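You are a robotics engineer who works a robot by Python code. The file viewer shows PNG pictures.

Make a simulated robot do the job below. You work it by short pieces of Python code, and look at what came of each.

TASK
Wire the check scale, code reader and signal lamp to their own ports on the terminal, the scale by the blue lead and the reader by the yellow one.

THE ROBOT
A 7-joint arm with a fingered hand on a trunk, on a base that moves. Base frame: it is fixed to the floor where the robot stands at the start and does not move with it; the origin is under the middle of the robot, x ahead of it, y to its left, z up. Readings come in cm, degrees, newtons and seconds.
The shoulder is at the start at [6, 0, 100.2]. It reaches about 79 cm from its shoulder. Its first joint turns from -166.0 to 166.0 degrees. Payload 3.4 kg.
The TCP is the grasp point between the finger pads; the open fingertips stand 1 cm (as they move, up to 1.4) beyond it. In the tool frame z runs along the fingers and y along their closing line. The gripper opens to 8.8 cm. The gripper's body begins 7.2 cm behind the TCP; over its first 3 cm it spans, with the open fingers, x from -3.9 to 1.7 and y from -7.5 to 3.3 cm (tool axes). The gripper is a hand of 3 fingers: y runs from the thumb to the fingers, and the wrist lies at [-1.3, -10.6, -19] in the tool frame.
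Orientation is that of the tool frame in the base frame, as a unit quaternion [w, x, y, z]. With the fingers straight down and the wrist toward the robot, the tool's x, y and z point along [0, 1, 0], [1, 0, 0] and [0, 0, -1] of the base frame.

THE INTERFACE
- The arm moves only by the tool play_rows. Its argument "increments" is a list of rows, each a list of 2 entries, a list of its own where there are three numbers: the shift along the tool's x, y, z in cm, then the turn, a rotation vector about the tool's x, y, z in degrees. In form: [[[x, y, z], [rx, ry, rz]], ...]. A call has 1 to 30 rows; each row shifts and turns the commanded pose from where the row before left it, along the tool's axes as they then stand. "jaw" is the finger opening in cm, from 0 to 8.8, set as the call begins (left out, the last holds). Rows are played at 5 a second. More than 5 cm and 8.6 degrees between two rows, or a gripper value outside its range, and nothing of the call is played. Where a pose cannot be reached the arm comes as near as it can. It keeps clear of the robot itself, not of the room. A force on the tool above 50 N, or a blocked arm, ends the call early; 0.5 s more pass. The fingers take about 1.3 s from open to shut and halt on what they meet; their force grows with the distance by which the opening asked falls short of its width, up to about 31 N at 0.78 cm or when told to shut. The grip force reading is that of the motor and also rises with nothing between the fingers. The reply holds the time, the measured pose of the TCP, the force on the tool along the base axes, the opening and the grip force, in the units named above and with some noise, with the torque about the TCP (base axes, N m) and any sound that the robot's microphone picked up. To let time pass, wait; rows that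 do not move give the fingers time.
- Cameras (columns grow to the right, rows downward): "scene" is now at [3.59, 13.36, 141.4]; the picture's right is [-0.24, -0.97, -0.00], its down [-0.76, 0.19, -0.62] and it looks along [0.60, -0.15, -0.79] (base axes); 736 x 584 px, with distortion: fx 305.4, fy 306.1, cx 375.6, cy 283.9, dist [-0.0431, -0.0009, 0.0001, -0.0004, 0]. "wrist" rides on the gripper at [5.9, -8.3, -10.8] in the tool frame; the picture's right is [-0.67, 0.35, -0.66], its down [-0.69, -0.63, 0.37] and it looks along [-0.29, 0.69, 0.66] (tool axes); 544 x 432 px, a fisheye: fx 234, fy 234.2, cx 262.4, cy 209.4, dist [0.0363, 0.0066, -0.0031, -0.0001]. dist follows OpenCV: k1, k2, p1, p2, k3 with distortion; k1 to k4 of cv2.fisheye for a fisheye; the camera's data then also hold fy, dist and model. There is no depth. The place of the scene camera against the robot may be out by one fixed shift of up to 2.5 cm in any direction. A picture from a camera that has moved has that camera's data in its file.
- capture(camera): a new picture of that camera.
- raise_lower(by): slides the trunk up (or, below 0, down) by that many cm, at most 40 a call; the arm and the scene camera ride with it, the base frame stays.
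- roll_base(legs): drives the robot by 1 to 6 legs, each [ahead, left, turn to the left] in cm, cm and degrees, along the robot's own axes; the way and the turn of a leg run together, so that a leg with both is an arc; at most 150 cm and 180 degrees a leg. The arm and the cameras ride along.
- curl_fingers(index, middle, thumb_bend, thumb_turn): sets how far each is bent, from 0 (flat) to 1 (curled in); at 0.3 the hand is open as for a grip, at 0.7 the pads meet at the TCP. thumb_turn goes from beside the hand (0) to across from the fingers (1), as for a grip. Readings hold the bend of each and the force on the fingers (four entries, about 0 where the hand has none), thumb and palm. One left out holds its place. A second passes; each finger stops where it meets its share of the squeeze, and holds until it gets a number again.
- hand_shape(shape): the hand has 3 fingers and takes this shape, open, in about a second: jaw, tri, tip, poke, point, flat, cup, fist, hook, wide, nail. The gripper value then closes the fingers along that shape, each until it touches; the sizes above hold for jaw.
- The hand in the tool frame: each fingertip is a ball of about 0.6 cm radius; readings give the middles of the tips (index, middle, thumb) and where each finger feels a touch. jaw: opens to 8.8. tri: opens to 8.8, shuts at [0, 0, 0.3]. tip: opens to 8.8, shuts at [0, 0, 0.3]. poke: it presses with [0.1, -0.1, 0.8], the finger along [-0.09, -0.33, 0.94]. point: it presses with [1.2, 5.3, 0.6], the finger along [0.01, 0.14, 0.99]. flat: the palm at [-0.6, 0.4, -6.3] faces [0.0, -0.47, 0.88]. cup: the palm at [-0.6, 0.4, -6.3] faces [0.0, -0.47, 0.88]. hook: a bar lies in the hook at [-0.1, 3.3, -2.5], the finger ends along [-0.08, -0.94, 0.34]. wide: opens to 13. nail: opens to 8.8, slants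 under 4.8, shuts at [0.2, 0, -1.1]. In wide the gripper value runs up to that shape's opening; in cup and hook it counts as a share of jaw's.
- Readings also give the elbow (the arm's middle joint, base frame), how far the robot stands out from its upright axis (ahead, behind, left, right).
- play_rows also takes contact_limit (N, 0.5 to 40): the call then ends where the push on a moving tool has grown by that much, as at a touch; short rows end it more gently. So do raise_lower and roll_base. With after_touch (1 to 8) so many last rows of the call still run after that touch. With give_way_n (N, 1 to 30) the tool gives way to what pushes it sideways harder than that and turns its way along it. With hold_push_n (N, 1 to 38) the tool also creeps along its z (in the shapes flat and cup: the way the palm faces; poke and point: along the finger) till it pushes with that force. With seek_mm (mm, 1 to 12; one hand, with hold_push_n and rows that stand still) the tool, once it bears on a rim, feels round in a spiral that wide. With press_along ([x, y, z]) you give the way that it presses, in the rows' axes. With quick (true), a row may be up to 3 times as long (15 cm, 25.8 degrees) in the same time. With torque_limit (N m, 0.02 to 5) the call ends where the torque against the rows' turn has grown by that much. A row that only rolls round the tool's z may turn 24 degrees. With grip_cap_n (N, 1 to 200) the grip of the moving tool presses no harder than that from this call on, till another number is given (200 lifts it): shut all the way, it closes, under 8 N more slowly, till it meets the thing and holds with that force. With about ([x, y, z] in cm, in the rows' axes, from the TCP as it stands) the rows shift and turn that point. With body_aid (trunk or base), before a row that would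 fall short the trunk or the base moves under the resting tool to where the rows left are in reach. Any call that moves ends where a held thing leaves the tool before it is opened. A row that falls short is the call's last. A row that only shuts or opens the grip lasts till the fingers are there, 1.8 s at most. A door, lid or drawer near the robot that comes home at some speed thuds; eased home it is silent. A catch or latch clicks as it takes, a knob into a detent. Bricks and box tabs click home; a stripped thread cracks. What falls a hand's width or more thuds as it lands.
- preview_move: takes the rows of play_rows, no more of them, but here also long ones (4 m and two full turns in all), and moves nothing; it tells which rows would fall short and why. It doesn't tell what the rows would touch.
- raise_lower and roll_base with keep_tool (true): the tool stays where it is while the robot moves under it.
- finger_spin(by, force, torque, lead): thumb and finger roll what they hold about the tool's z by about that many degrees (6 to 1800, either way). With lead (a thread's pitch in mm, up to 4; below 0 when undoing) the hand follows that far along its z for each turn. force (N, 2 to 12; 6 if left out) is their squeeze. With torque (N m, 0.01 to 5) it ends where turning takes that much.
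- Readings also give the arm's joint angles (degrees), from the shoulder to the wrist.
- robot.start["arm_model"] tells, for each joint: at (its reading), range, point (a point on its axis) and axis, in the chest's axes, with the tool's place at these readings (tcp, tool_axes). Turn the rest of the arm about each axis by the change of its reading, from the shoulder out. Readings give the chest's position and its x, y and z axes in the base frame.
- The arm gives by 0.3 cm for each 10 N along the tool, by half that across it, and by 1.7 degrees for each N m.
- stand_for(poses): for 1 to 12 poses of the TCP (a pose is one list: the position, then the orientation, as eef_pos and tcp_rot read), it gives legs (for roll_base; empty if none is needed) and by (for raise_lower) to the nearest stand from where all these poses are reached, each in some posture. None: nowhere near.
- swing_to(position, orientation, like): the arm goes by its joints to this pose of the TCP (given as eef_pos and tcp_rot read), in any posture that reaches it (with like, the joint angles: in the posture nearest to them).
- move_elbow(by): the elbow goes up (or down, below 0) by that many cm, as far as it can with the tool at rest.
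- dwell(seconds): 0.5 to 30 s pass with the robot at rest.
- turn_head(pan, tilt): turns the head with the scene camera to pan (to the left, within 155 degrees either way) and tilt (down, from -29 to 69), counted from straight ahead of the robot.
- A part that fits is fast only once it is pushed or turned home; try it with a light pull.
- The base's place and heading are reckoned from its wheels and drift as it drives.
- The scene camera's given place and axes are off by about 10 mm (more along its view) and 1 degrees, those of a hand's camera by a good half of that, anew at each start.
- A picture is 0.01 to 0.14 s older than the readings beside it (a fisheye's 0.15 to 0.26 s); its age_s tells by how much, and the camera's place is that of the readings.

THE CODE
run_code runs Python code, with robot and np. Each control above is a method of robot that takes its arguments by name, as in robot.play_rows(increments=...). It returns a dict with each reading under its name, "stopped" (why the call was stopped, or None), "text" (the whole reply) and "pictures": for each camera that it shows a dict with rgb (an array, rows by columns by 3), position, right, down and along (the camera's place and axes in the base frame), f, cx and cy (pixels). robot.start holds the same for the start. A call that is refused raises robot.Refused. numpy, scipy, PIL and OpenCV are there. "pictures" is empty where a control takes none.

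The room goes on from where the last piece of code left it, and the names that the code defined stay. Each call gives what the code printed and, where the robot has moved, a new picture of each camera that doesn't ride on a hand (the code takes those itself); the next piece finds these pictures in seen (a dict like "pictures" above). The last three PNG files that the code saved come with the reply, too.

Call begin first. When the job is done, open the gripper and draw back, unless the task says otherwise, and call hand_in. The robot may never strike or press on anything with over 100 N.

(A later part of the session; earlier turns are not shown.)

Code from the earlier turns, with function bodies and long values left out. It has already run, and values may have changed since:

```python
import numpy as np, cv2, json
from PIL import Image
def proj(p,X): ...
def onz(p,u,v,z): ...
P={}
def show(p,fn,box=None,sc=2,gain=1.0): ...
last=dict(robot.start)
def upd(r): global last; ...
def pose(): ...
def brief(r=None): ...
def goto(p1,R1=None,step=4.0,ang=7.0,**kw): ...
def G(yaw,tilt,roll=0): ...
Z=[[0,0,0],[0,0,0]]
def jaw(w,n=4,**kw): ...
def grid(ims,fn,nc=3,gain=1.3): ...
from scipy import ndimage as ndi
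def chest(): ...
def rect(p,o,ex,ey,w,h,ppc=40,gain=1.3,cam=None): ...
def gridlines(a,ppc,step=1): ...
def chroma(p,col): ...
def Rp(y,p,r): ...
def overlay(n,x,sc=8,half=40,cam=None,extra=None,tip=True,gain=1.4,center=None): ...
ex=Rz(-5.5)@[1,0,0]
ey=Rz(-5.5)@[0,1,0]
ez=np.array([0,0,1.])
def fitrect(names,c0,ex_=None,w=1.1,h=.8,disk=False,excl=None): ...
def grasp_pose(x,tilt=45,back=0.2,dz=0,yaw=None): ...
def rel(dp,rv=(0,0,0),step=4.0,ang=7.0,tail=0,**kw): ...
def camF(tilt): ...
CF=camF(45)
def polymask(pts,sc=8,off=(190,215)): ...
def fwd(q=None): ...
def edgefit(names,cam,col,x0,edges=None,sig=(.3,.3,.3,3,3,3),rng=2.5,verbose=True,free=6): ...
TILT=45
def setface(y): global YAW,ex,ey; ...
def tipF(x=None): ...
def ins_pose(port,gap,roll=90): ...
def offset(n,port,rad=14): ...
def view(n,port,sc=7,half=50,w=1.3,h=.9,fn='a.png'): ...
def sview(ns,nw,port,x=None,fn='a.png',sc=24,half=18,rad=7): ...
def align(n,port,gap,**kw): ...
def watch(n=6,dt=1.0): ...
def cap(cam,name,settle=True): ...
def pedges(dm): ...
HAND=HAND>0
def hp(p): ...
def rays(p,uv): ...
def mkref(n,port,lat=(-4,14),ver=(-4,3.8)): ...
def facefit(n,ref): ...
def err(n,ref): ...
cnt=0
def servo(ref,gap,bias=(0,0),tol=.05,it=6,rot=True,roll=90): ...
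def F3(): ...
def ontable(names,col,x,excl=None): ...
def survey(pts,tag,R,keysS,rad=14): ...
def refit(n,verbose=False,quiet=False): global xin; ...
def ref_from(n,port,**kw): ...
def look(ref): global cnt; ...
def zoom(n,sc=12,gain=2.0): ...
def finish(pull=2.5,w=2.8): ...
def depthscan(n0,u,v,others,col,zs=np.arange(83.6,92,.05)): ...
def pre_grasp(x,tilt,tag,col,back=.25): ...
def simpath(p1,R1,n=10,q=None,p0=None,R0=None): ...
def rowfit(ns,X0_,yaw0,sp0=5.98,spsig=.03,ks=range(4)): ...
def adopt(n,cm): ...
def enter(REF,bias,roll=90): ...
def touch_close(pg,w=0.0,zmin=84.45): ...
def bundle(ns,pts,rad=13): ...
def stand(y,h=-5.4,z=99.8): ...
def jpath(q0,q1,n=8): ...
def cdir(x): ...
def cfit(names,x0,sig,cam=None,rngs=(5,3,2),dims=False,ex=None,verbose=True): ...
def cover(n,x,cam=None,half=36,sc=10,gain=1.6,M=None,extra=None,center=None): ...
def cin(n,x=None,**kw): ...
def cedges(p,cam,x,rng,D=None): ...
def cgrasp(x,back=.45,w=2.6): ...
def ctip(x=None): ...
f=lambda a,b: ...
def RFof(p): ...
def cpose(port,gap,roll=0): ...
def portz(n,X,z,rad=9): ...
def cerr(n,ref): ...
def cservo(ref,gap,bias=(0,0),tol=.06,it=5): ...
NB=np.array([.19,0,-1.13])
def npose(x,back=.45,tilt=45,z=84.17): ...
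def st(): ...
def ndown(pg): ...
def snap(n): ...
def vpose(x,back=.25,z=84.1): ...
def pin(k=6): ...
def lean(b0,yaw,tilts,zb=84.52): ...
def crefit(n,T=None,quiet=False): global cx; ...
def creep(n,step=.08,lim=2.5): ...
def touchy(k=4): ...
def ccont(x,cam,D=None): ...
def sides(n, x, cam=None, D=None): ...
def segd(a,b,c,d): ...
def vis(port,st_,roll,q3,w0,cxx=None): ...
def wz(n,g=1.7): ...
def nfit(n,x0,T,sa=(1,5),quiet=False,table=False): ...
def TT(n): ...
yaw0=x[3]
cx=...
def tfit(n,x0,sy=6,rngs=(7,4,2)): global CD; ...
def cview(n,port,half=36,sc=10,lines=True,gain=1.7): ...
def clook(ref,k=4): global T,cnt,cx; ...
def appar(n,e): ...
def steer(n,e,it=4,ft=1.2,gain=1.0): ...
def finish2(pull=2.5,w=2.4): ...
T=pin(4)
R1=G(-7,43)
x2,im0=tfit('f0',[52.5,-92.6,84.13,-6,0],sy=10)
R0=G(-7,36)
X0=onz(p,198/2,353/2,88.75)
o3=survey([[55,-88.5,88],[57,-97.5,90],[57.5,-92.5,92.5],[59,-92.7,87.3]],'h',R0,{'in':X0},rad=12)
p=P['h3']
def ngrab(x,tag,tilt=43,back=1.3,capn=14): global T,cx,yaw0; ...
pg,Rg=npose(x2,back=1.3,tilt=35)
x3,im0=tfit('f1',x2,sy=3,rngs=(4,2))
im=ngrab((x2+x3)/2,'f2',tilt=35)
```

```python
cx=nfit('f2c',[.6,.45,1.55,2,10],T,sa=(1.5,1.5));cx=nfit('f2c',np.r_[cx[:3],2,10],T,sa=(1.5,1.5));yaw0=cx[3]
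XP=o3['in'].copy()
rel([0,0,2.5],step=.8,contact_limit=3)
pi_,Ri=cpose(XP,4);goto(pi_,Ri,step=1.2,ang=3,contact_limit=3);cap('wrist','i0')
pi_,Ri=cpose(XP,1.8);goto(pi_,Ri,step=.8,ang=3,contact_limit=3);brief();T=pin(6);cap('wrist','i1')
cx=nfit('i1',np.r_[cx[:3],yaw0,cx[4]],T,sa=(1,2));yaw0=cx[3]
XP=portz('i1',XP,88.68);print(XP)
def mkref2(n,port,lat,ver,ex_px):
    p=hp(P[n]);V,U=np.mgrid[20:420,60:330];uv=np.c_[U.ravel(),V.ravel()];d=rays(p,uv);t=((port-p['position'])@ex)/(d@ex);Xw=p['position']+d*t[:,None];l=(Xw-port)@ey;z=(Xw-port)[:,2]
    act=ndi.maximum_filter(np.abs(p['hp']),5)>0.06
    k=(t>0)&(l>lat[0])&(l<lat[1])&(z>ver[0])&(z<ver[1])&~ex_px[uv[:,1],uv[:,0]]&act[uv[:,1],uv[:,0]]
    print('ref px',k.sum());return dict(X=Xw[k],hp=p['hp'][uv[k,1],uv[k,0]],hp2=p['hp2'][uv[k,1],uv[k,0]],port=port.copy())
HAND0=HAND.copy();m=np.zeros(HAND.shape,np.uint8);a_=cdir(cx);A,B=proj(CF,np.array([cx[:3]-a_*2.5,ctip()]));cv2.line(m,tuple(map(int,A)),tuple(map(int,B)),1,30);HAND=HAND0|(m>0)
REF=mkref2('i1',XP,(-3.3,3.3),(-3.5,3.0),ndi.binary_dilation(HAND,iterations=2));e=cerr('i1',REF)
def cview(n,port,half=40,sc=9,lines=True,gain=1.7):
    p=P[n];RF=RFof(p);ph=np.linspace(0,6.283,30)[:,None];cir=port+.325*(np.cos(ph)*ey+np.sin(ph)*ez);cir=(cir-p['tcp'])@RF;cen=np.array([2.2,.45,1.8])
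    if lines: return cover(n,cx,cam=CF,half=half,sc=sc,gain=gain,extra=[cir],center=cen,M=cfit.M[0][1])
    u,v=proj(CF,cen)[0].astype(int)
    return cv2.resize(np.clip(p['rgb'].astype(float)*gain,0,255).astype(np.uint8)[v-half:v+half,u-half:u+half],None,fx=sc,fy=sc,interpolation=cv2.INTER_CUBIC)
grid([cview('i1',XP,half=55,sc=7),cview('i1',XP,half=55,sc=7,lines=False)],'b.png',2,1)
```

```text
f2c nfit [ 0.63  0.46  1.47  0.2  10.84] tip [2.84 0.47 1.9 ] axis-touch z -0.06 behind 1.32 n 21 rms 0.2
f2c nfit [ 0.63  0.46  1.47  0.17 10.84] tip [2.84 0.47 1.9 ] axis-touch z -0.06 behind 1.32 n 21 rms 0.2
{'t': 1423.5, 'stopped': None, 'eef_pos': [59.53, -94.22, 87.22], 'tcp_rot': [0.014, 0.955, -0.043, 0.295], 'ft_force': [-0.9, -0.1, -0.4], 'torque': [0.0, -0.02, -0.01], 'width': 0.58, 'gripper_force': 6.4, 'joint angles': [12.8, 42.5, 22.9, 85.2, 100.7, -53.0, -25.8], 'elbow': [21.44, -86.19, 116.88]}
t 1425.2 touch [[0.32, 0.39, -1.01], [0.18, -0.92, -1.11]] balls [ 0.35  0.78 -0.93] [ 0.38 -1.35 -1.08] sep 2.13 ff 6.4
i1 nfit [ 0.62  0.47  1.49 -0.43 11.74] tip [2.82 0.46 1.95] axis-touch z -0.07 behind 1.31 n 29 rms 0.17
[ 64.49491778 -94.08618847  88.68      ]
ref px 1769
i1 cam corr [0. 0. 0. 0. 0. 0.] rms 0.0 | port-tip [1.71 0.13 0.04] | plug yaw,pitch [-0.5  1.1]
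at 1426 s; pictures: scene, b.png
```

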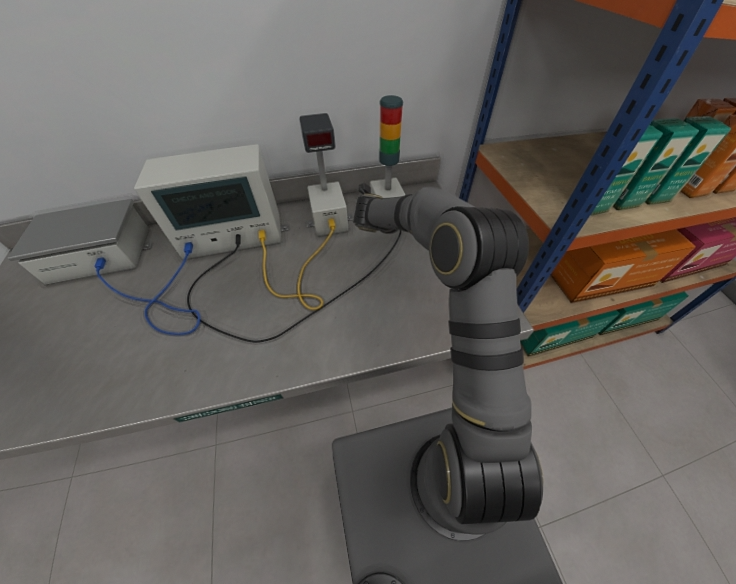

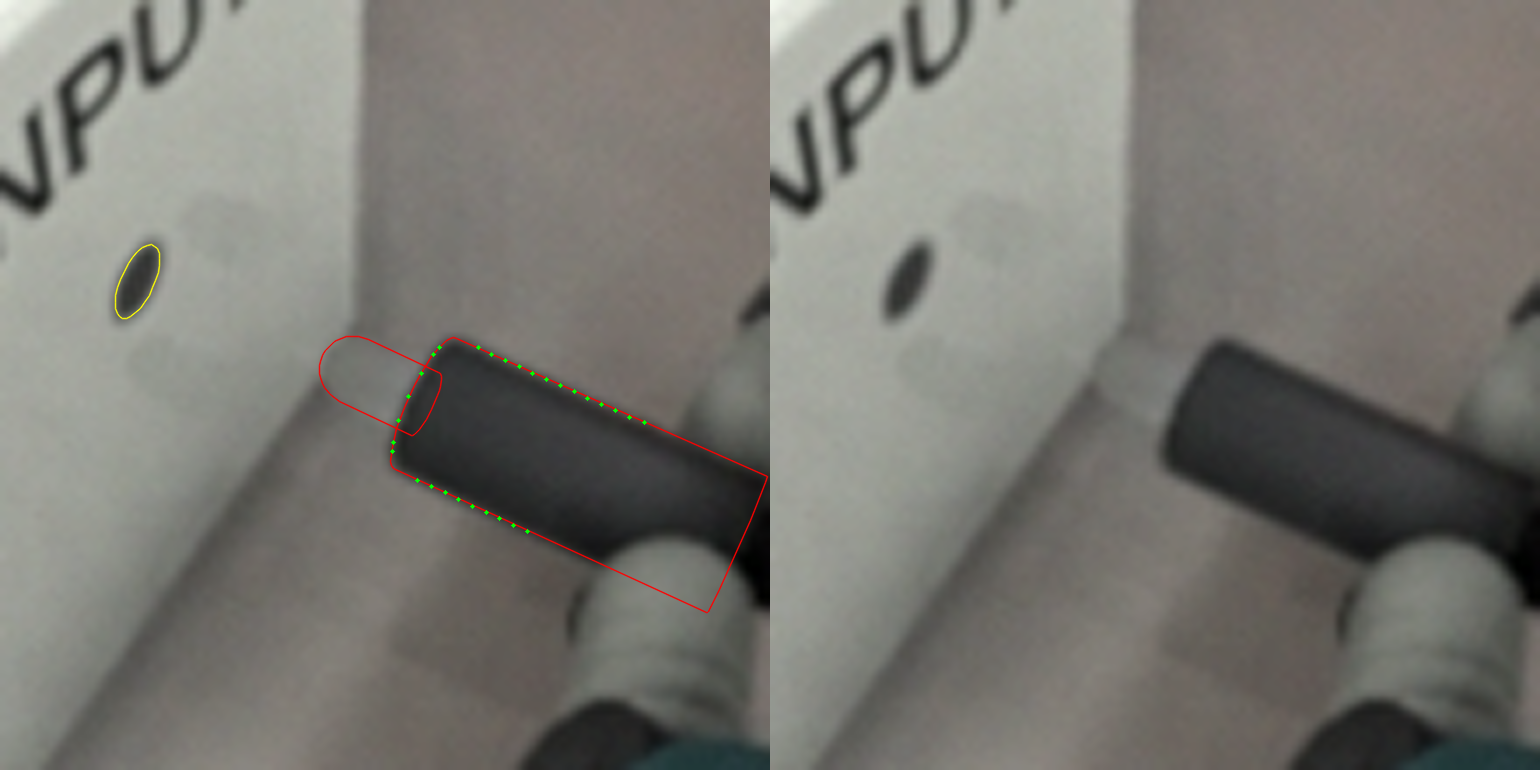

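```python
yaw0=0.4
n,ok=cservo(REF,.25,tol=.05,it=7);print(ok);a=[cview(n,XP),cview(n,XP,lines=False)]
if ok:
    r=rel(ex*.7,step=.06,contact_limit=1.5);n2,e=clook(REF,2);appar(n2,e);a+=[cview(n2,XP),cview(n2,XP,lines=False)]
grid(a,'a.png',2,1)
```

```text
g75 cam corr [-0.    0.    0.   -0.   -0.    0.01] rms 0.005 | port-tip [1.71 0.1  0.  ] | plug yaw,pitch [0.2 2.3]
   plug [ 0.62  0.47  1.49  0.34 12.9 ] n 29 dz -0.1 T [[0.28, 0.41, -1.02], [0.2, -0.85, -1.08]] sep 2.13 F [ 0.3  0.  -0.6] grip 6.4 
g76 cam corr [ 0.02  0.04  0.04  0.   -0.09  0.01] rms 0.029 | port-tip [ 0.27 -0.03  0.04] | plug yaw,pitch [0.2 2.2]
   plug [ 0.62  0.47  1.49  0.28 12.81] n 29 dz -0.09 T [[0.3, 0.38, -1.01], [0.24, -0.91, -1.07]] sep 2.13 F [ 0.   0.  -0.2] grip 6.4 
True
STOP stopped in row 6: the force on the tool changed by as much as was asked; the commanded pose now lies on the row's line, as far along as the tool got
g77 cam corr [ 0.01 -0.12  0.03 -0.04 -0.1   0.12] rms 0.034 | port-tip [ 0.08 -0.01  0.17] | plug yaw,pitch [0.3 1. ]
   plug [ 0.61  0.47  1.46  0.36 12.02] n 29 dz -0.11 T [[0.3, 0.42, -1.05], [0.2, -0.88, -1.09]] sep 2.12 F [ 0.1  0.1 -0.4] grip 6.4 
   apparent gap 0.13  model d 0.14  contact d 0.15  cross 0.10
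at 1434 s; pictures: scene, a.png
```

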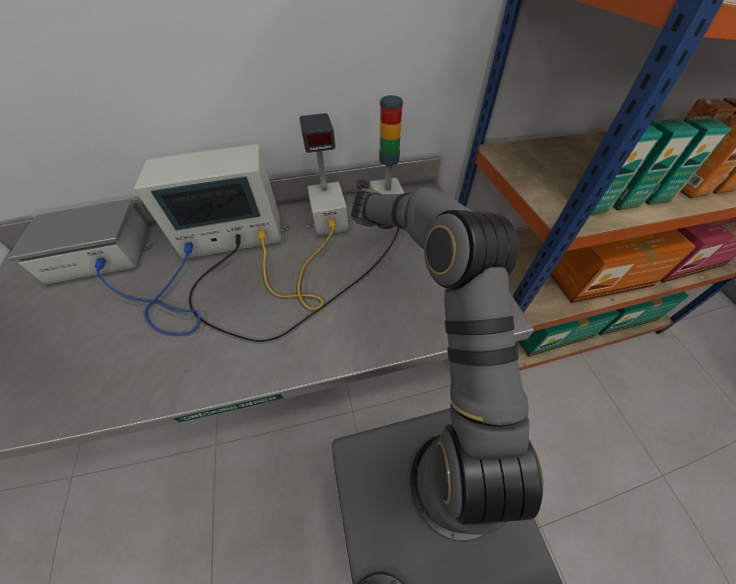

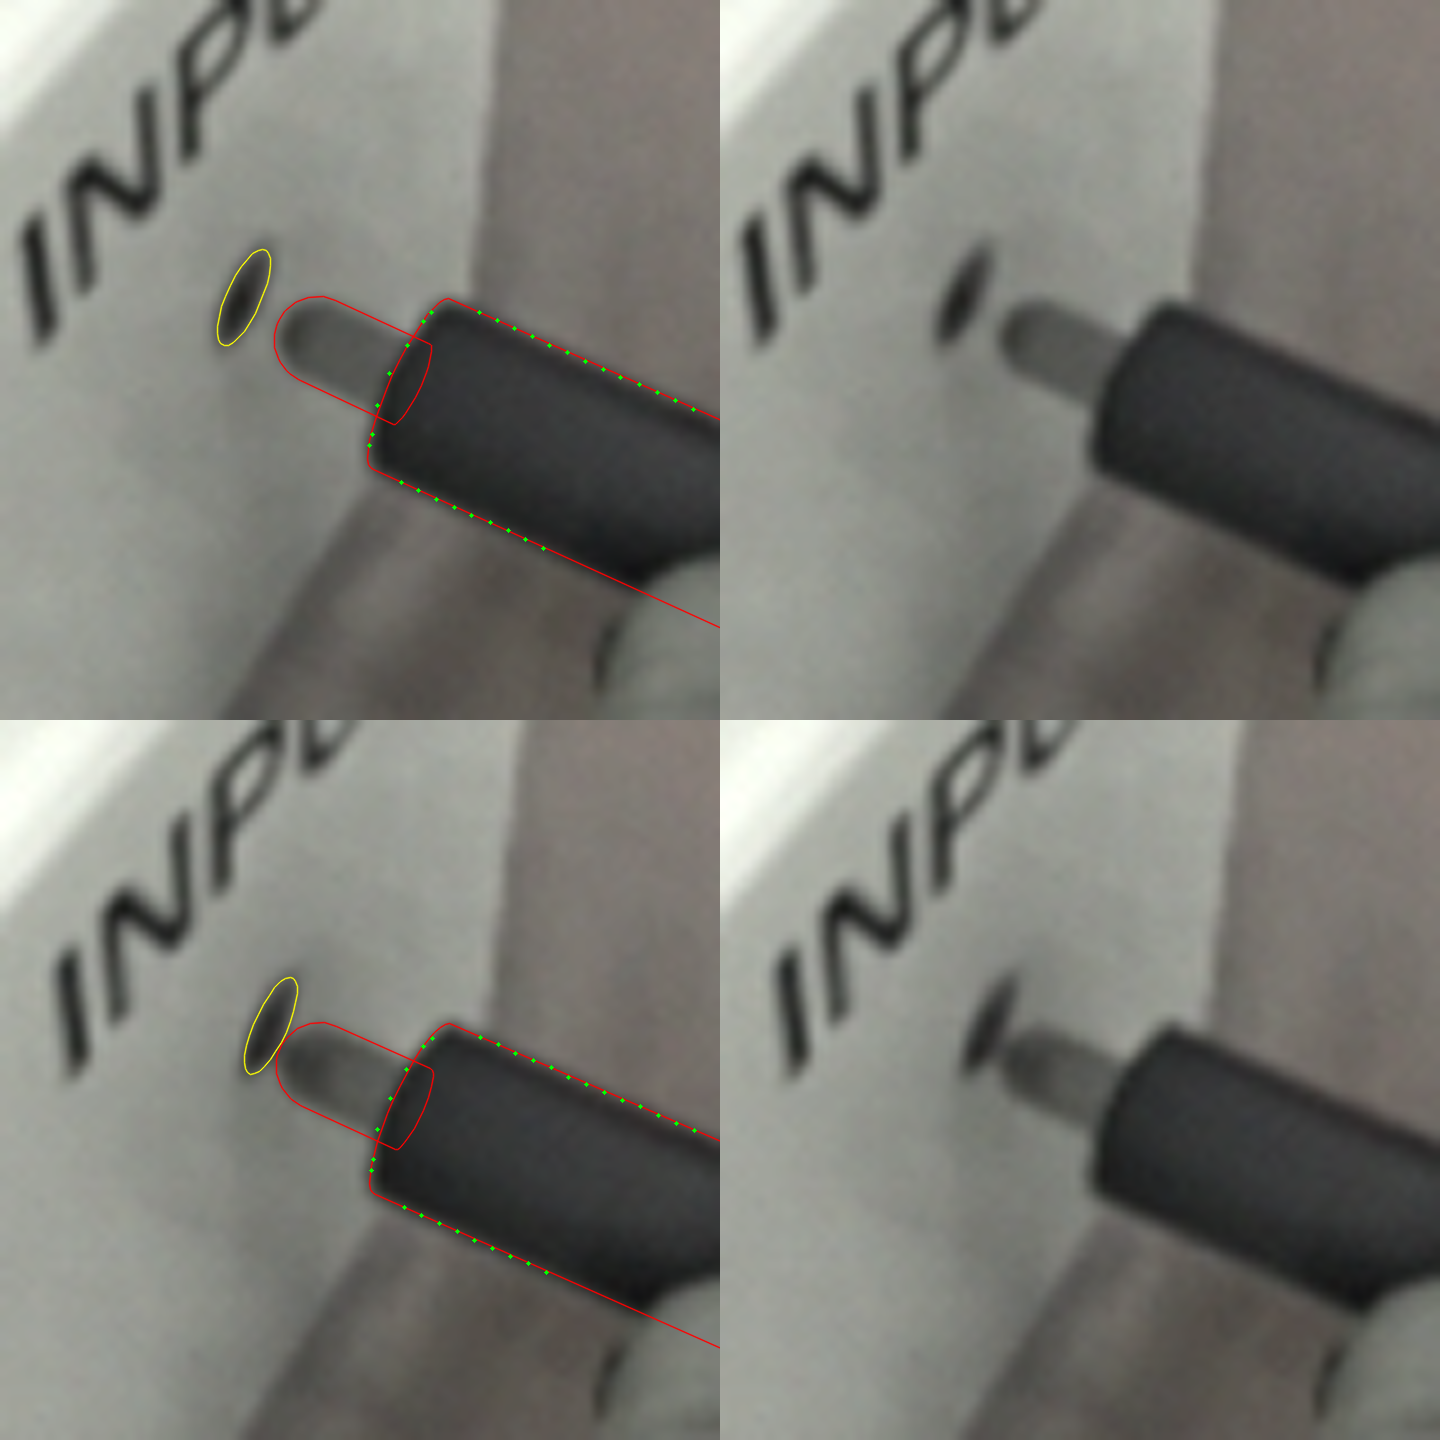

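```python
n,e,ims=steer(n2,e,4,gain=.8);grid(ims,'b.png',2,1)
```

```text
STOP stopped in row 4: the force on the tool changed by as much as was asked; the commanded pose now lies on the row's line, as far along as the tool got
g78 cam corr [-0.09 -0.15 -0.02 -0.01 -0.12  0.01] rms 0.037 | port-tip [-0.03 -0.07 -0.12] | plug yaw,pitch [0.6 1.9]
   plug [ 0.63  0.53  1.55  0.64 12.8 ] n 30 dz -0.05 T [[0.31, 0.32, -1.02], [0.31, -0.89, -1.07]] sep 2.08 F [-0.1  0.8  0.4] grip 6.2 
   apparent gap -0.08  model d -0.14  contact d -0.48  cross -0.00
g79 cam corr [-0.01 -0.19  0.01 -0.02 -0.18  0.02] rms 0.036 | port-tip [-0.05 -0.01 -0.04] | plug yaw,pitch [0.6 2.7]
   plug [ 0.59  0.54  1.56  0.63 13.5 ] n 26 dz -0.04 T [[0.32, 0.31, -0.99], [0.3, -0.92, -1.06]] sep 2.08 F [-1.2  1.2  0. ] grip 6.3 
   apparent gap -0.06  model d -0.04  contact d -0.44  cross -0.01
g80 cam corr [ 0.   -0.2  -0.   -0.02 -0.16  0.02] rms 0.036 | port-tip [-0.05 -0.02 -0.04] | plug yaw,pitch [0.6 2.9]
   plug [ 0.57  0.55  1.57  0.67 13.71] n 29 dz -0.0 T [[0.16, 0.33, -0.98], [0.29, -0.88, -1.02]] sep 2.08 F [-1.4  0.9 -0.1] grip 6.1 
   apparent gap -0.06  model d -0.05  contact d -0.43  cross -0.01
g81 cam corr [-0.   -0.2  -0.   -0.02 -0.14  0.02] rms 0.036 | port-tip [-0.04 -0.03 -0.05] | plug yaw,pitch [0.6 2.5]
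   plug [ 0.56  0.56  1.59  0.65 13.37] n 29 dz 0.02 T [[0.2, 0.25, -1.06], [0.28, -0.88, -1.02]] sep 2.08 F [-0.9  1.1  0.1] grip 6.4 
   apparent gap -0.06  model d -0.06  contact d -0.43  cross -0.01
at 1442 s; pictures: scene, b.png
```

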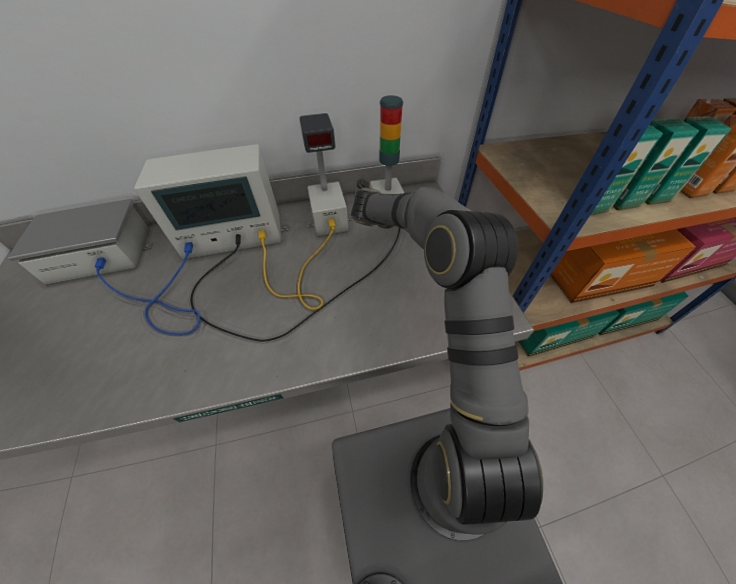

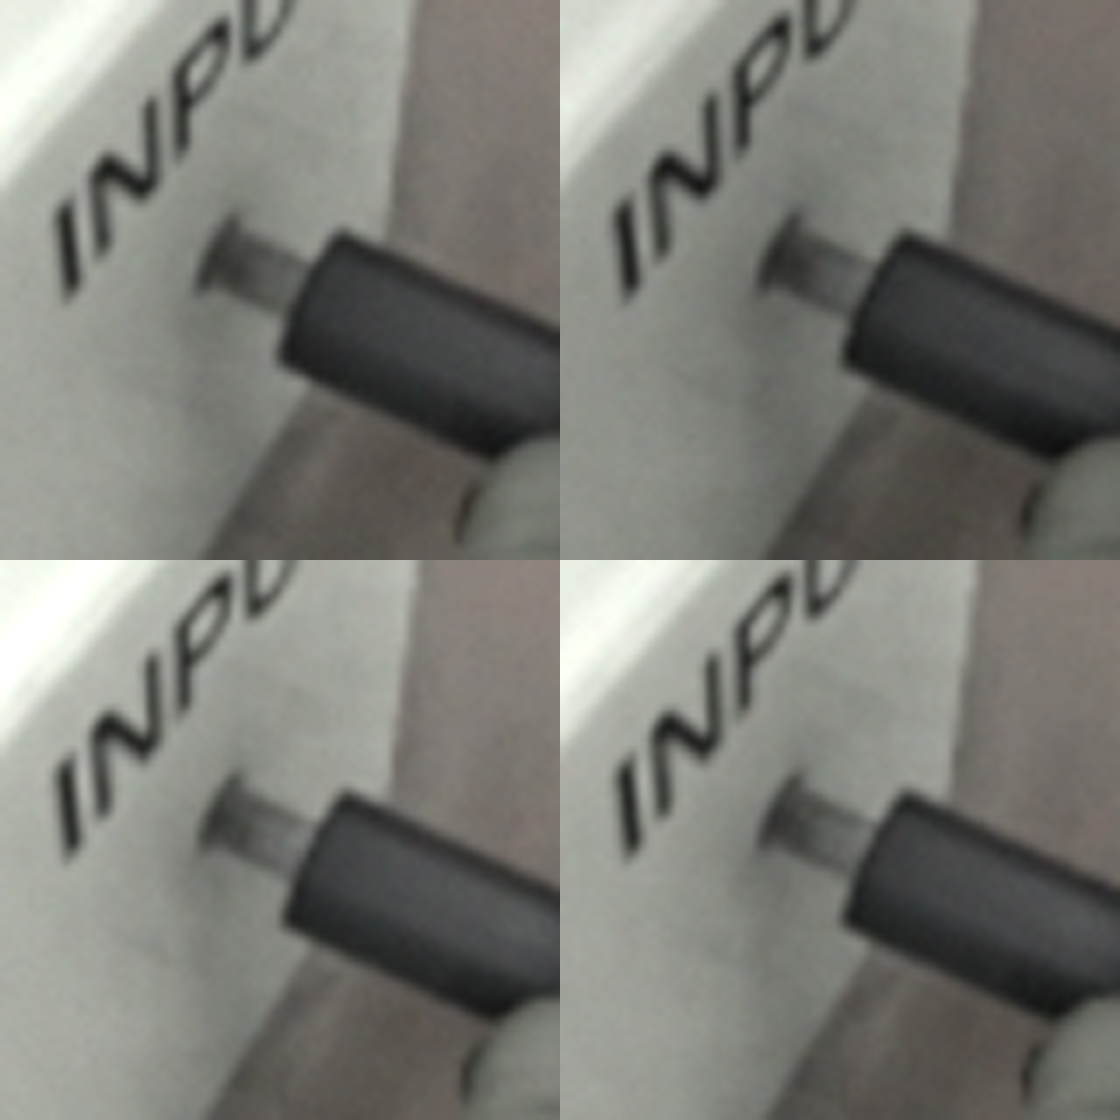

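```python
rel(ey*.1+ez*.07+ex*.03,tail=2);print(F3());jaw(0,3,grip_cap_n=18);ims=[];h0=P[n]['tcp'].copy()
for i in range(14):
    F=F3()
    if -F[0]>9 and i>0: jaw(0,1,grip_cap_n=23)
    r=rel(ex*.17+ey*np.clip(F[1]*.025,-.06,.06)+ez*np.clip(F[2]*.02,-.04,.04),step=.09,tail=1,contact_limit=7)
    if r.get('heard'): print('HEARD',r['heard'])
    n,e=clook(REF,1);g=appar(n,e)[0];print('   hand',((P[n]['tcp']-h0)@np.c_[ex,ey,ez]).round(2));ims.append(cview(n,XP,lines=False,sc=6))
    Fx=-F3()[0]
    if Fx>20 or r.get('heard') or g<-.92 or (Fx>8 and g>-.2) or abs(cx[4]-13)>8: break
grid(ims[-4:],'a.png',2,1)
```

```text
[-1.1  0.8  0.2]
g82 cam corr [-0.01 -0.13 -0.06 -0.1  -0.1   0.08] rms 0.039 | port-tip [-0.21 -0.08 -0.15] | plug yaw,pitch [0.4 4.4]
   plug [ 0.55  0.48  1.59  0.44 15.33] n 28 dz 0.0 T [[0.33, 0.4, -0.89], [0.42, -0.79, -0.93]] sep 1.85 F [-1.5  0.9 -0.6] grip 15.1 
   apparent gap -0.26  model d -0.17  contact d -1.11  cross -0.02
   hand [0.18 0.13 0.02]
g83 cam corr [-0.01 -0.22 -0.02 -0.08 -0.13  0.08] rms 0.037 | port-tip [-0.23 -0.04 -0.11] | plug yaw,pitch [0.4 3.9]
   plug [ 0.5   0.5   1.59  0.48 14.79] n 26 dz -0.0 T [[0.3, 0.3, -1.02], [0.39, -0.85, -1.04]] sep 1.94 F [-4.9  1.3 -0.8] grip 15.3 
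   apparent gap -0.27  model d -0.11  contact d -1.15  cross -0.02
   hand [ 0.26  0.08 -0.02]
g84 cam corr [-0.02 -0.3  -0.02 -0.05 -0.13  0.04] rms 0.04 | port-tip [-0.28 -0.01 -0.06] | plug yaw,pitch [0.4 3.7]
   plug [ 0.49  0.48  1.57  0.51 14.6 ] n 27 dz -0.01 T [[0.33, 0.38, -0.97], [0.4, -0.83, -0.91]] sep 1.94 F [-5.8  1.  -0.5] grip 15.6 
   apparent gap -0.30  model d -0.06  contact d -1.28  cross -0.02
   hand [ 0.31  0.07 -0.03]
g85 cam corr [-0.   -0.1  -0.11 -0.02 -0.11  0.01] rms 0.041 | port-tip [-0.34 -0.01 -0.05] | plug yaw,pitch [0.4 2.8]
   plug [ 0.43  0.47  1.53  0.56 13.73] n 26 dz -0.01 T [[0.27, 0.4, -1.03], [0.25, -0.8, -1.02]] sep 1.91 F [-9.4  0.1 -1. ] grip 16.2 
   apparent gap -0.35  model d -0.05  contact d -1.51  cross -0.02
   hand [0.43 0.08 0.02]
g86 cam corr [-0.01 -0.16 -0.03 -0.01 -0.2   0.02] rms 0.042 | port-tip [-0.38  0.08  0.07] | plug yaw,pitch [0.4 2.1]
   plug [ 0.39  0.44  1.47  0.67 12.84] n 25 dz 0.02 T [[0.29, 0.46, -0.85], [0.26, -0.72, -0.88]] sep 1.91 F [-11.4   0.4  -0.4] grip 20.7 
   apparent gap -0.35  model d 0.10  contact d -1.54  cross -0.03
   hand [ 0.53  0.02 -0.02]
g87 cam corr [-0.02 -0.15 -0.05 -0.01 -0.13  0.03] rms 0.044 | port-tip [-0.43  0.06  0.04] | plug yaw,pitch [0.4 1.4]
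   plug [ 0.33  0.44  1.45  0.59 12.23] n 23 dz 0.02 T [[0.27, 0.42, -0.96], [0.22, -0.81, -1.01]] sep 1.78 F [-13.5  -0.   -1.4] grip 20.6 
   apparent gap -0.41  model d 0.07  contact d -1.82  cross -0.03
   hand [0.64 0.04 0.04]
g88 cam corr [-0.01 -0.21 -0.02 -0.03 -0.17  0.03] rms 0.045 | port-tip [-0.42  0.01  0.01] | plug yaw,pitch [0.4 1.8]
   plug [ 0.29  0.44  1.48  0.57 12.61] n 23 dz 0.03 T [[0.34, 0.37, -1.03], [0.23, -0.78, -0.95]] sep 1.79 F [-15.9   0.3  -0.1] grip 20.8 
   apparent gap -0.41  model d 0.01  contact d -1.85  cross -0.01
   hand [0.66 0.09 0.02]
g89 cam corr [-0.06 -0.15 -0.07 -0.02 -0.37  0.06] rms 0.048 | port-tip [-0.45  0.11  0.12] | plug yaw,pitch [0.3 0.5]
   plug [ 0.07  0.44  1.41  0.63 11.09] n 20 dz 0.06 T [[0.17, 0.44, -0.79], [0.06, -0.81, -1.17]] sep 1.86 F [-15.7  -0.    0.4] grip 22.8 
   apparent gap -0.41  model d 0.17  contact d -1.96  cross -0.03
   hand [ 0.92 -0.   -0.02]
g90 cam corr [-0.04 -0.15 -0.08 -0.01 -0.27  0.04] rms 0.05 | port-tip [-0.46  0.15  0.18] | plug yaw,pitch [ 0.2 -0.7]
   plug [ 0.04  0.42  1.4   0.6  10.04] n 19 dz 0.1 T [[0.15, 0.36, -1.0], [-0.01, -0.71, -0.99]] sep 1.86 F [-19.6  -0.6  -0.9] grip 23.4 
   apparent gap -0.40  model d 0.23  contact d -1.97  cross -0.03
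   hand [ 0.96 -0.03 -0.02]
g91 cam corr [ 0.01 -0.17 -0.11  0.   -0.61  0.05] rms 0.05 | port-tip [-0.49  0.21  0.27] | plug yaw,pitch [ 0.2 -0.6]
   plug [-0.02  0.38  1.34  0.48  9.81] n 14 dz 0.06 T [[0.23, 0.43, -0.88], [-0.01, -0.68, -1.13]] sep 1.86 F [-21.1  -0.8  -0.9] grip 23.7 
   apparent gap -0.41  model d 0.34  contact d -2.02  cross -0.03
   hand [ 1.07 -0.04 -0.07]
at 1463 s; pictures: scene, a.png
```

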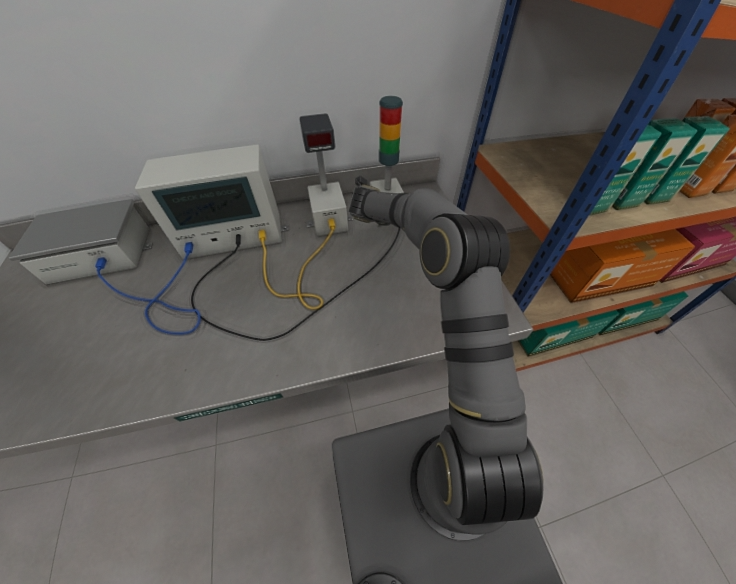

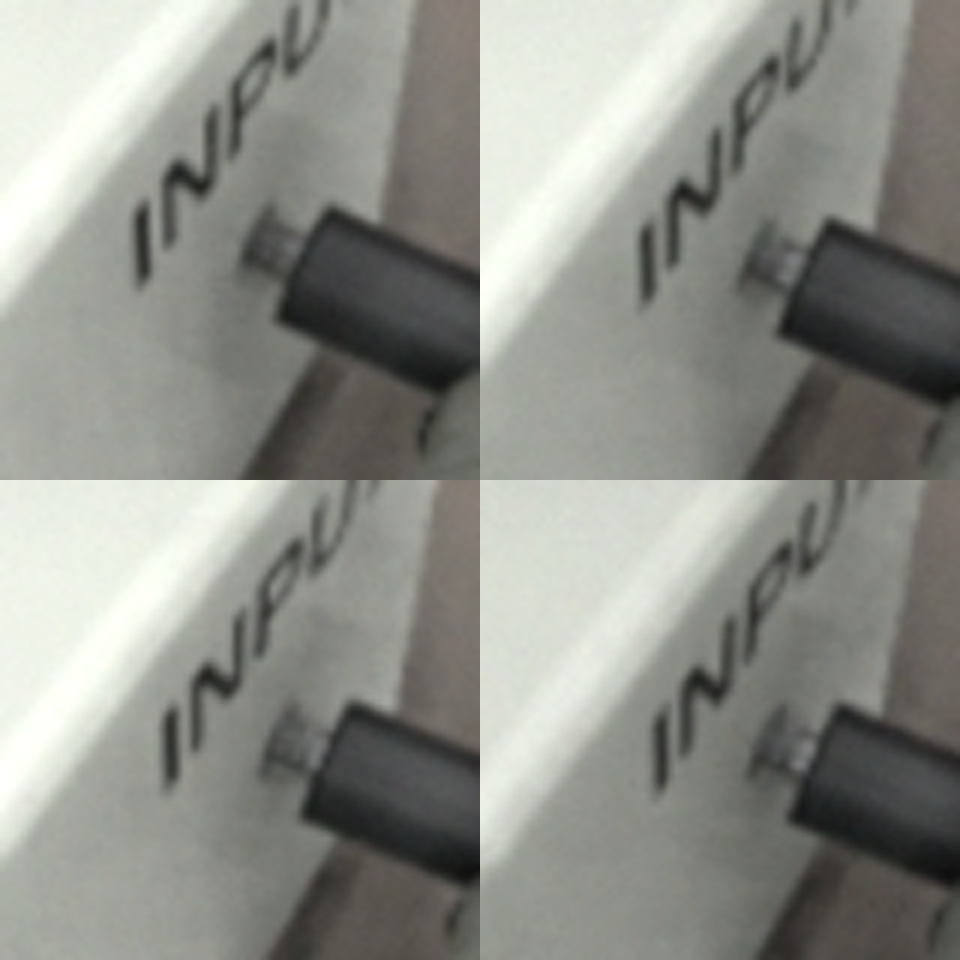

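```python
for i in range(8):
    rel(-ex*.2,tail=2);print(F3(),end=' ')
    if -F3()[0]<6: break
print();n,e=clook(REF,4);appar(n,e)
def angs(n,port):
    p=P[n];r=p['r'];t=r['touch'];m=(np.array(t[0])+np.array(t[2]))/2;out=[]
    for tc,R in((np.array(r['eef_pos']),p['raw']['Rt']),(p['tcp'],p['Rt'])):
        X=tc+R@(m+G(0,TILT).T@np.array([-.11,.22,.37]));d=port-X;out+=[d@ex,d@ey,d[2],np.degrees((d@ey)/(d@ex)),np.degrees(d[2]/(d@ex))]
    return np.round(out,2)
XT=np.array([68.186,-53.114,88.75])
for i in range(61,75): print(i,angs('g%d'%i,XT))
for i in range(79,cnt+1): print(i,angs('g%d'%i,XP))
```

```text
[-18.3  -0.   -0.4] [-11.8  -0.5   0.2] [-6.4 -0.8  1.2] [-3.9 -0.9  0.3] 
g92 cam corr [ 0.01 -0.14 -0.11  0.   -0.53  0.04] rms 0.046 | port-tip [-0.47  0.1   0.12] | plug yaw,pitch [0.3 1. ]
   plug [ 0.15  0.41  1.43  0.51 11.5 ] n 18 dz 0.08 T [[0.3, 0.42, -0.87], [0.06, -0.79, -1.08]] sep 1.81 F [-3.2 -0.8  0.9] grip 23.0 
   apparent gap -0.43  model d 0.16  contact d -2.00  cross -0.01
61 [3.61 0.08 0.09 1.31 1.4  3.61 0.04 0.11 0.62 1.73]
62 [ 3.65 -0.31  0.14 -4.9   2.16  3.59 -0.19  0.16 -3.1   2.53]
63 [3.43 0.17 0.06 2.85 1.04 3.52 0.18 0.01 3.01 0.18]
64 [ 3.48  0.08 -0.01  1.29 -0.21  3.4   0.03  0.11  0.54  1.8 ]
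65 [ 3.21 -0.03  0.12 -0.45  2.11  3.24  0.05  0.12  0.85  2.08]
66 [3.1  0.05 0.08 0.88 1.52 3.16 0.03 0.19 0.47 3.41]
67 [ 3.08 -0.15  0.17 -2.82  3.14  3.09 -0.01  0.13 -0.14  2.46]
68 [3.03 0.01 0.17 0.22 3.28 3.06 0.02 0.13 0.3  2.37]
69 [2.88 0.03 0.06 0.56 1.16 2.94 0.03 0.07 0.53 1.35]
70 [2.76 0.13 0.04 2.67 0.78 2.86 0.03 0.09 0.64 1.74]
71 [ 2.61 -0.2   0.07 -4.41  1.59  2.62 -0.12  0.09 -2.69  1.86]
72 [ 2.38 -0.08  0.03 -1.96  0.78  2.4  -0.09  0.08 -2.27  2.01]
73 [ 2.34 -0.08 -0.04 -1.93 -1.01  2.36 -0.09  0.01 -2.27  0.16]
74 [ 2.57 -0.34  0.11 -7.56  2.35  2.52 -0.23  0.17 -5.19  3.78]
79 [ 3.48 -0.11  0.08 -1.8   1.28  3.43  0.03  0.1   0.43  1.73]
80 [ 3.51 -0.08  0.12 -1.29  2.02  3.44  0.07  0.16  1.14  2.73]
81 [ 3.59 -0.02  0.05 -0.32  0.83  3.53  0.12  0.09  1.9   1.45]
82 [ 3.2  -0.09  0.04 -1.61  0.65  3.13  0.02  0.1   0.42  1.88]
83 [ 3.19 -0.16 -0.   -2.91 -0.01  3.12 -0.02  0.07 -0.31  1.2 ]
84 [ 3.13 -0.16  0.11 -2.99  1.98  3.07  0.14  0.17  2.53  3.14]
85 [ 3.01  0.02 -0.    0.36 -0.01  2.97  0.06  0.08  1.23  1.56]
86 [ 2.82 -0.04  0.27 -0.91  5.47  2.78  0.1   0.23  2.02  4.72]
87 [ 2.78 -0.02  0.01 -0.45  0.2   2.78  0.04  0.06  0.91  1.25]
88 [ 2.85 -0.1   0.13 -1.96  2.57  2.77  0.07  0.13  1.47  2.78]
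89 [ 2.59 -0.04  0.06 -0.9   1.28  2.66  0.19  0.21  4.2   4.47]
90 [ 2.5  -0.09  0.18 -2.17  4.08  2.56  0.16  0.34  3.49  7.56]
91 [2.61 0.05 0.21 1.08 4.62 2.49 0.23 0.29 5.35 6.76]
92 [ 2.71 -0.03  0.15 -0.57  3.26  2.65  0.1   0.22  2.22  4.84]
at 1467 s; pictures: scene
```

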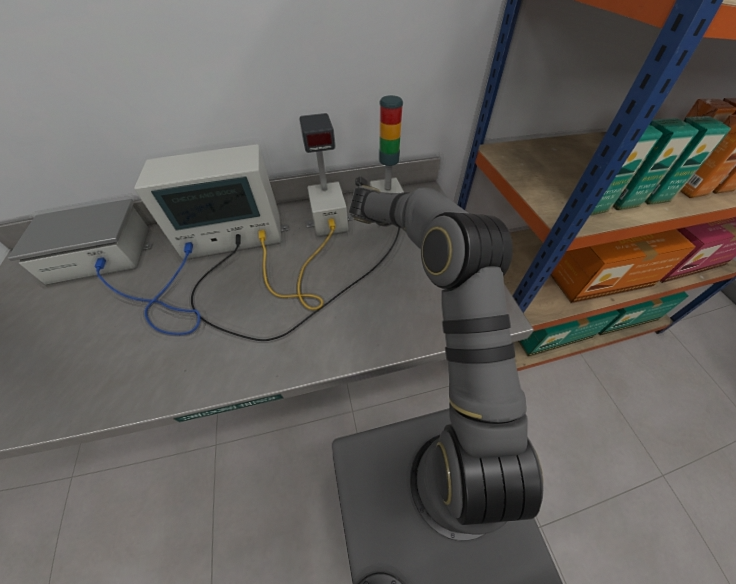

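```python
rel(ey*.2+ez*.17,step=.07,tail=3);print(F3())
def chk():
    n,e=clook(REF,1);g=appar(n,e)[0];print('   dir',angs(n,XP));return n,g
n,g=chk();ims=[]
for i in range(6):
    r=rel(ex*.17,step=.09,tail=1,contact_limit=7)
    if r.get('heard'): print('HEARD',r['heard'])
    n,g=chk();ims.append(cview(n,XP,lines=False,sc=6))
    if -F3()[0]>14.5 or r.get('heard') or g<-.92: break
grid(ims[-4:],'b.png',2,1)
```

```text
[-4.1 -2.6  0.3]
g93 cam corr [-0.06 -0.12 -0.12  0.   -0.97  0.05] rms 0.047 | port-tip [-0.46 -0.   -0.01] | plug yaw,pitch [0.2 2. ]
   plug [ 0.16  0.42  1.46  0.54 12.15] n 21 dz 0.07 T [[0.35, 0.45, -0.87], [0.13, -0.82, -1.12]] sep 1.85 F [-3.7 -2.5  0.5] grip 23.8 
   apparent gap -0.46  model d -0.01  contact d -2.07  cross -0.01
   dir [ 2.8  -0.09  0.07 -1.83  1.41  2.7   0.    0.16  0.05  3.31]
g94 cam corr [-0.04 -0.18 -0.1  -0.01 -0.59  0.05] rms 0.05 | port-tip [-0.48  0.12  0.12] | plug yaw,pitch [0.1 2. ]
   plug [ 0.14  0.36  1.36  0.49 12.5 ] n 17 dz -0.02 T [[0.32, 0.44, -0.84], [0.05, -0.61, -1.12]] sep 1.89 F [-6.5 -2.5  0. ] grip 24.0 
   apparent gap -0.44  model d 0.16  contact d -2.08  cross -0.03
   dir [ 2.71 -0.07  0.16 -1.46  3.3   2.62  0.08  0.29  1.65  6.46]
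g95 cam corr [-0.07 -0.18 -0.08  0.   -0.73  0.07] rms 0.05 | port-tip [-0.47  0.1   0.13] | plug yaw,pitch [0.1 0.6]
   plug [ 0.08  0.37  1.35  0.57 10.97] n 19 dz 0.02 T [[0.32, 0.4, -0.85], [-0.11, -0.65, -1.16]] sep 1.91 F [-9.2 -2.6 -0.8] grip 24.3 
   apparent gap -0.43  model d 0.16  contact d -2.07  cross -0.01
   dir [ 2.7  -0.11  0.17 -2.34  3.6   2.62  0.11  0.25  2.37  5.55]
g96 cam corr [-0.04 -0.26 -0.12  0.   -0.52  0.04] rms 0.054 | port-tip [-0.49  0.19  0.22] | plug yaw,pitch [ 0.1 -0.4]
   plug [ 0.01  0.35  1.28  0.48 10.2 ] n 15 dz 0.02 T [[0.18, 0.44, -0.79], [-0.14, -0.65, -1.11]] sep 1.91 F [-11.8  -2.9  -1.2] grip 24.8 
   apparent gap -0.42  model d 0.29  contact d -2.09  cross -0.04
   dir [ 2.66 -0.06  0.11 -1.21  2.43  2.55  0.2   0.22  4.42  5.03]
g97 cam corr [-0.01 -0.23 -0.06 -0.   -0.67  0.11] rms 0.055 | port-tip [-0.49  0.16  0.2 ] | plug yaw,pitch [ 0.1 -0.5]
   plug [-0.05  0.36  1.3   0.56  9.86] n 17 dz 0.11 T [[0.23, 0.42, -0.75], [-0.25, -0.67, -1.07]] sep 1.85 F [-15.4  -3.5  -0.3] grip 24.8 
   apparent gap -0.43  model d 0.25  contact d -2.15  cross -0.02
   dir [ 2.81 -0.11  0.28 -2.23  5.8   2.55  0.16  0.29  3.65  6.62]
at 1476 s; pictures: scene, b.png
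```

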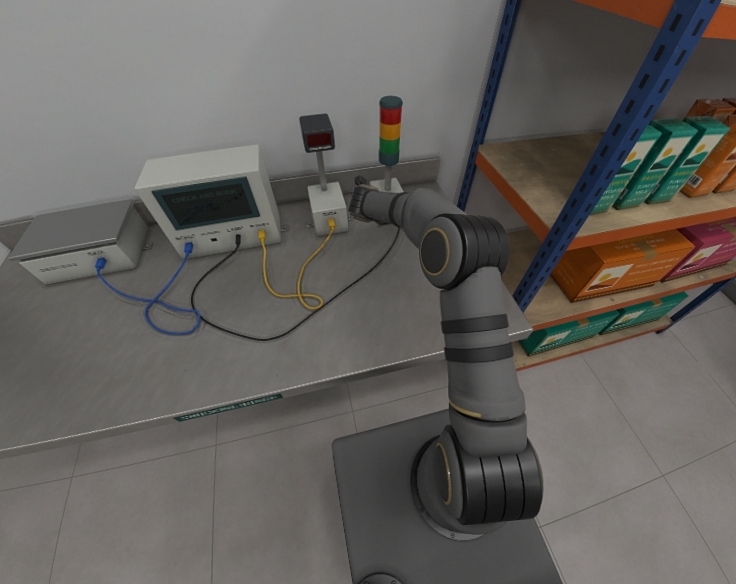

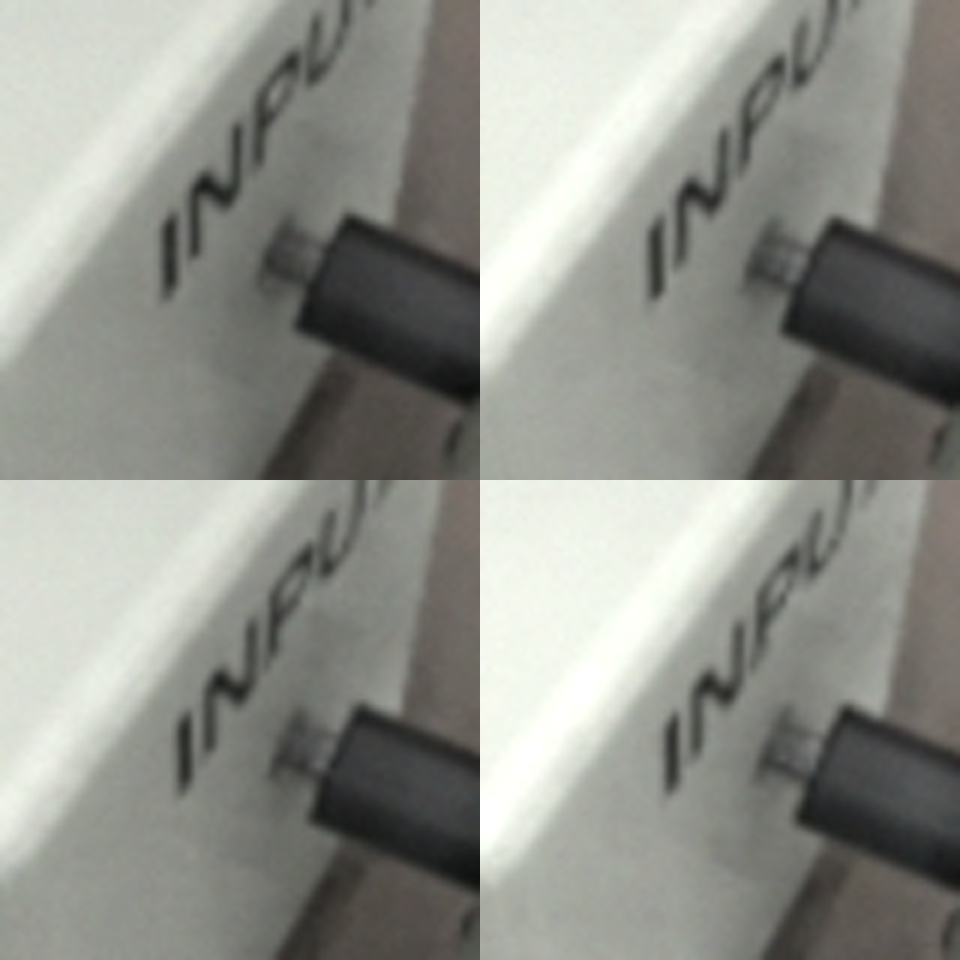

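```python
def wrench(k=10,port=None):
    port=(XP-np.array([0,0,.33])) if port is None else port
    A=[]
    for i in range(k):
        r=upd(robot.play_rows(increments=[Z]));A.append(np.r_[r['ft_force'],np.array(r['torque'])*100,r['eef_pos']])
    A=np.array(A).mean(0);F=A[:3];M=A[3:6]-np.cross(port-A[6:],F);B=np.c_[ex,ey,ez]
    print('F',(F@B).round(1),'M at socket (N cm)',(M@B).round(1),'ff',last['finger forces'],'touch',last.get('touch'));return F@B,M@B
wrench()
for grp,port in(([58,59,60,61,62,63,64],XT),([65,66,67,68,69,70],XT),([71,72,73],XT),([75,76,77],XP),([79,80,81],XP),([83,84,85,86],XP),([87,88,89,90,91],XP),([93,94,95,96,97],XP)):
    A=[]
    for i in grp:
        r=P['g%d'%i]['r'];F=np.array(r['mean force']);M=np.array(r['torque'])*100-np.cross(port-[0,0,.33]-np.array(r['eef_pos']),F);A.append(np.r_[F@np.c_[ex,ey,ez],M@np.c_[ex,ey,ez]])
    print(grp,np.mean(A,0).round(1))
```

```text
F [-15.1  -3.5  -0.6] M at socket (N cm) [ 0.4  4.7 -2.3] ff [24.2, 0.1, 0.0, 0.0, 21.7, 0.0] touch [[0.12, 0.37, -0.73], None, [-0.15, -0.66, -1.08]]
[58, 59, 60, 61, 62, 63, 64] [-1.   0.4 -0.1  0.5 -0.7 -1. ]
[65, 66, 67, 68, 69, 70] [-7.5  2.2 -0.6 -0.7  0.8 -1.4]
[71, 72, 73] [-14.    1.7   0.    1.8   4.   -1.3]
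[75, 76, 77] [ 0.1  0.  -0.4 -1.4 -2.3  1.6]
[79, 80, 81] [-1.2  1.1  0.  -1.6  2.5 -1.2]
[83, 84, 85, 86] [-7.9  0.7 -0.7  0.8  1.7  0.1]
[87, 88, 89, 90, 91] [-17.2  -0.2  -0.6  -0.1   0.9  -3.1]
[93, 94, 95, 96, 97] [-9.3 -2.8 -0.4  1.   1.5 -4. ]
at 1479 s; pictures: scene
```

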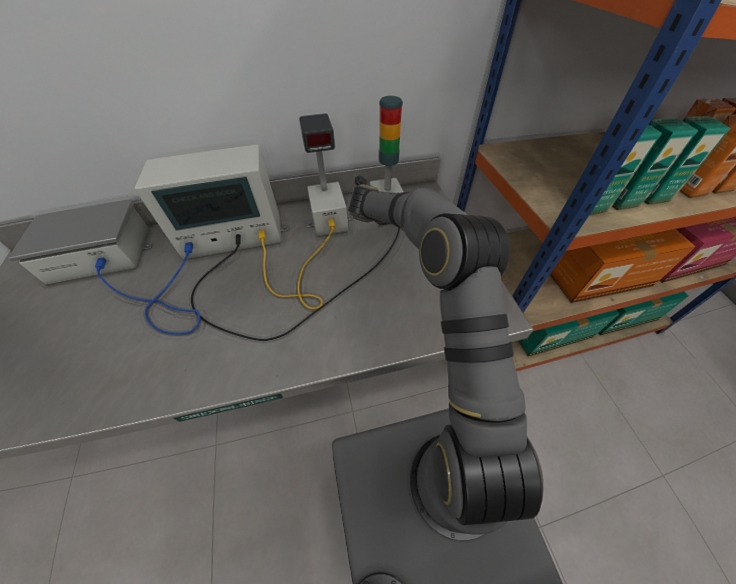

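```python
def wig(path,ft=14.5):
    cur=np.zeros(2)
    for tg in path:
        d=np.array(tg)-cur;cur=np.array(tg,float);F=F3()
        r=rel(ey*d[0]+ez*d[1]+ex*np.clip((ft+F[0])*.03,-.08,.1),step=.08,tail=2,contact_limit=8);cap('wrist','wg',False)
        global cx,T
        t=last.get('touch')
        if not(t and t[0] and t[2]): print('lost touch');return False
        T=.5*T+.5*np.array([t[0],t[2]]);cx=nfit('wg',np.r_[cx[:3],yaw0,cx[4]],T,sa=(.4,4),quiet=True);facefit('wg',REF);p=P['wg'];e=XP-(p['tcp']+RFof(p)@ctip())
        print(tg,'F',F3(),'x',round(cx[0],2),'pitch',round(cx[4],1),r.get('heard') or '',end='');g=appar('wg',e)[0]
        if r.get('heard') or g<-.56: return True
    return False
ok=wig([(0,.12),(-.1,.22),(-.25,.2),(-.4,.1),(-.45,-.05),(-.45,-.2),(-.35,-.35),(-.2,-.4),(-.08,-.3),(-.1,-.15),(-.2,-.08)]);print(ok);st()
grid([cview('wg',XP,half=55,sc=7),cview('wg',XP,half=55,sc=7,lines=False)],'a.png',2,1)
```

```text
(0, 0.12) F [-13.8  -3.9  -2.7] x -0.07 pitch 9.3    apparent gap -0.44  model d 0.22  contact d -2.24  cross -0.04
(-0.1, 0.22) F [-16.3  -2.5  -3.2] x -0.06 pitch 8.3    apparent gap -0.45  model d 0.22  contact d -2.28  cross -0.04
(-0.25, 0.2) F [-13.6  -1.1  -1.6] x -0.05 pitch 7.3    apparent gap -0.44  model d 0.26  contact d -2.25  cross -0.03
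(-0.4, 0.1) F [-14.7   1.6   0.1] x -0.07 pitch 7.1    apparent gap -0.43  model d 0.32  contact d -2.20  cross -0.05
(-0.45, -0.05) F [-14.5   2.5   1.7] x -0.11 pitch 6.4    apparent gap -0.42  model d 0.33  contact d -2.17  cross -0.05
(-0.45, -0.2) F [-14.5   1.4   2.9] x -0.13 pitch 6.5    apparent gap -0.41  model d 0.37  contact d -2.16  cross -0.04
(-0.35, -0.35) F [-12.4   0.8   3.3] x -0.14 pitch 7.2    apparent gap -0.43  model d 0.28  contact d -2.20  cross -0.03
(-0.2, -0.4) F [-15.5  -0.1   3.3] x -0.14 pitch 9.5    apparent gap -0.46  model d 0.21  contact d -2.28  cross -0.01
(-0.08, -0.3) F [-14.4  -1.6   1.7] x -0.13 pitch 9.7    apparent gap -0.46  model d 0.15  contact d -2.27  cross -0.01
(-0.1, -0.15) F [-16.2  -1.7  -1.4] x -0.12 pitch 9.5    apparent gap -0.46  model d 0.21  contact d -2.30  cross -0.01
(-0.2, -0.08) F [-14.3  -1.4  -1.6] x -0.09 pitch 9.6    apparent gap -0.46  model d 0.24  contact d -2.28  cross -0.03
False
[ 62.48 -94.32  87.2 ] F [-14.39, -0.07, -1.62] ff [22.7, 0.0, 0.0, 0.1, 23.4, 0.0] tips [0.41, 0.77, -1.06] [-0.11, -1.02, -1.3] touch [[0.27, 0.43, -0.89], None, [-0.03, -0.8, -1.06]] w 0.66 22.7
at 1491 s; pictures: scene, a.png
```

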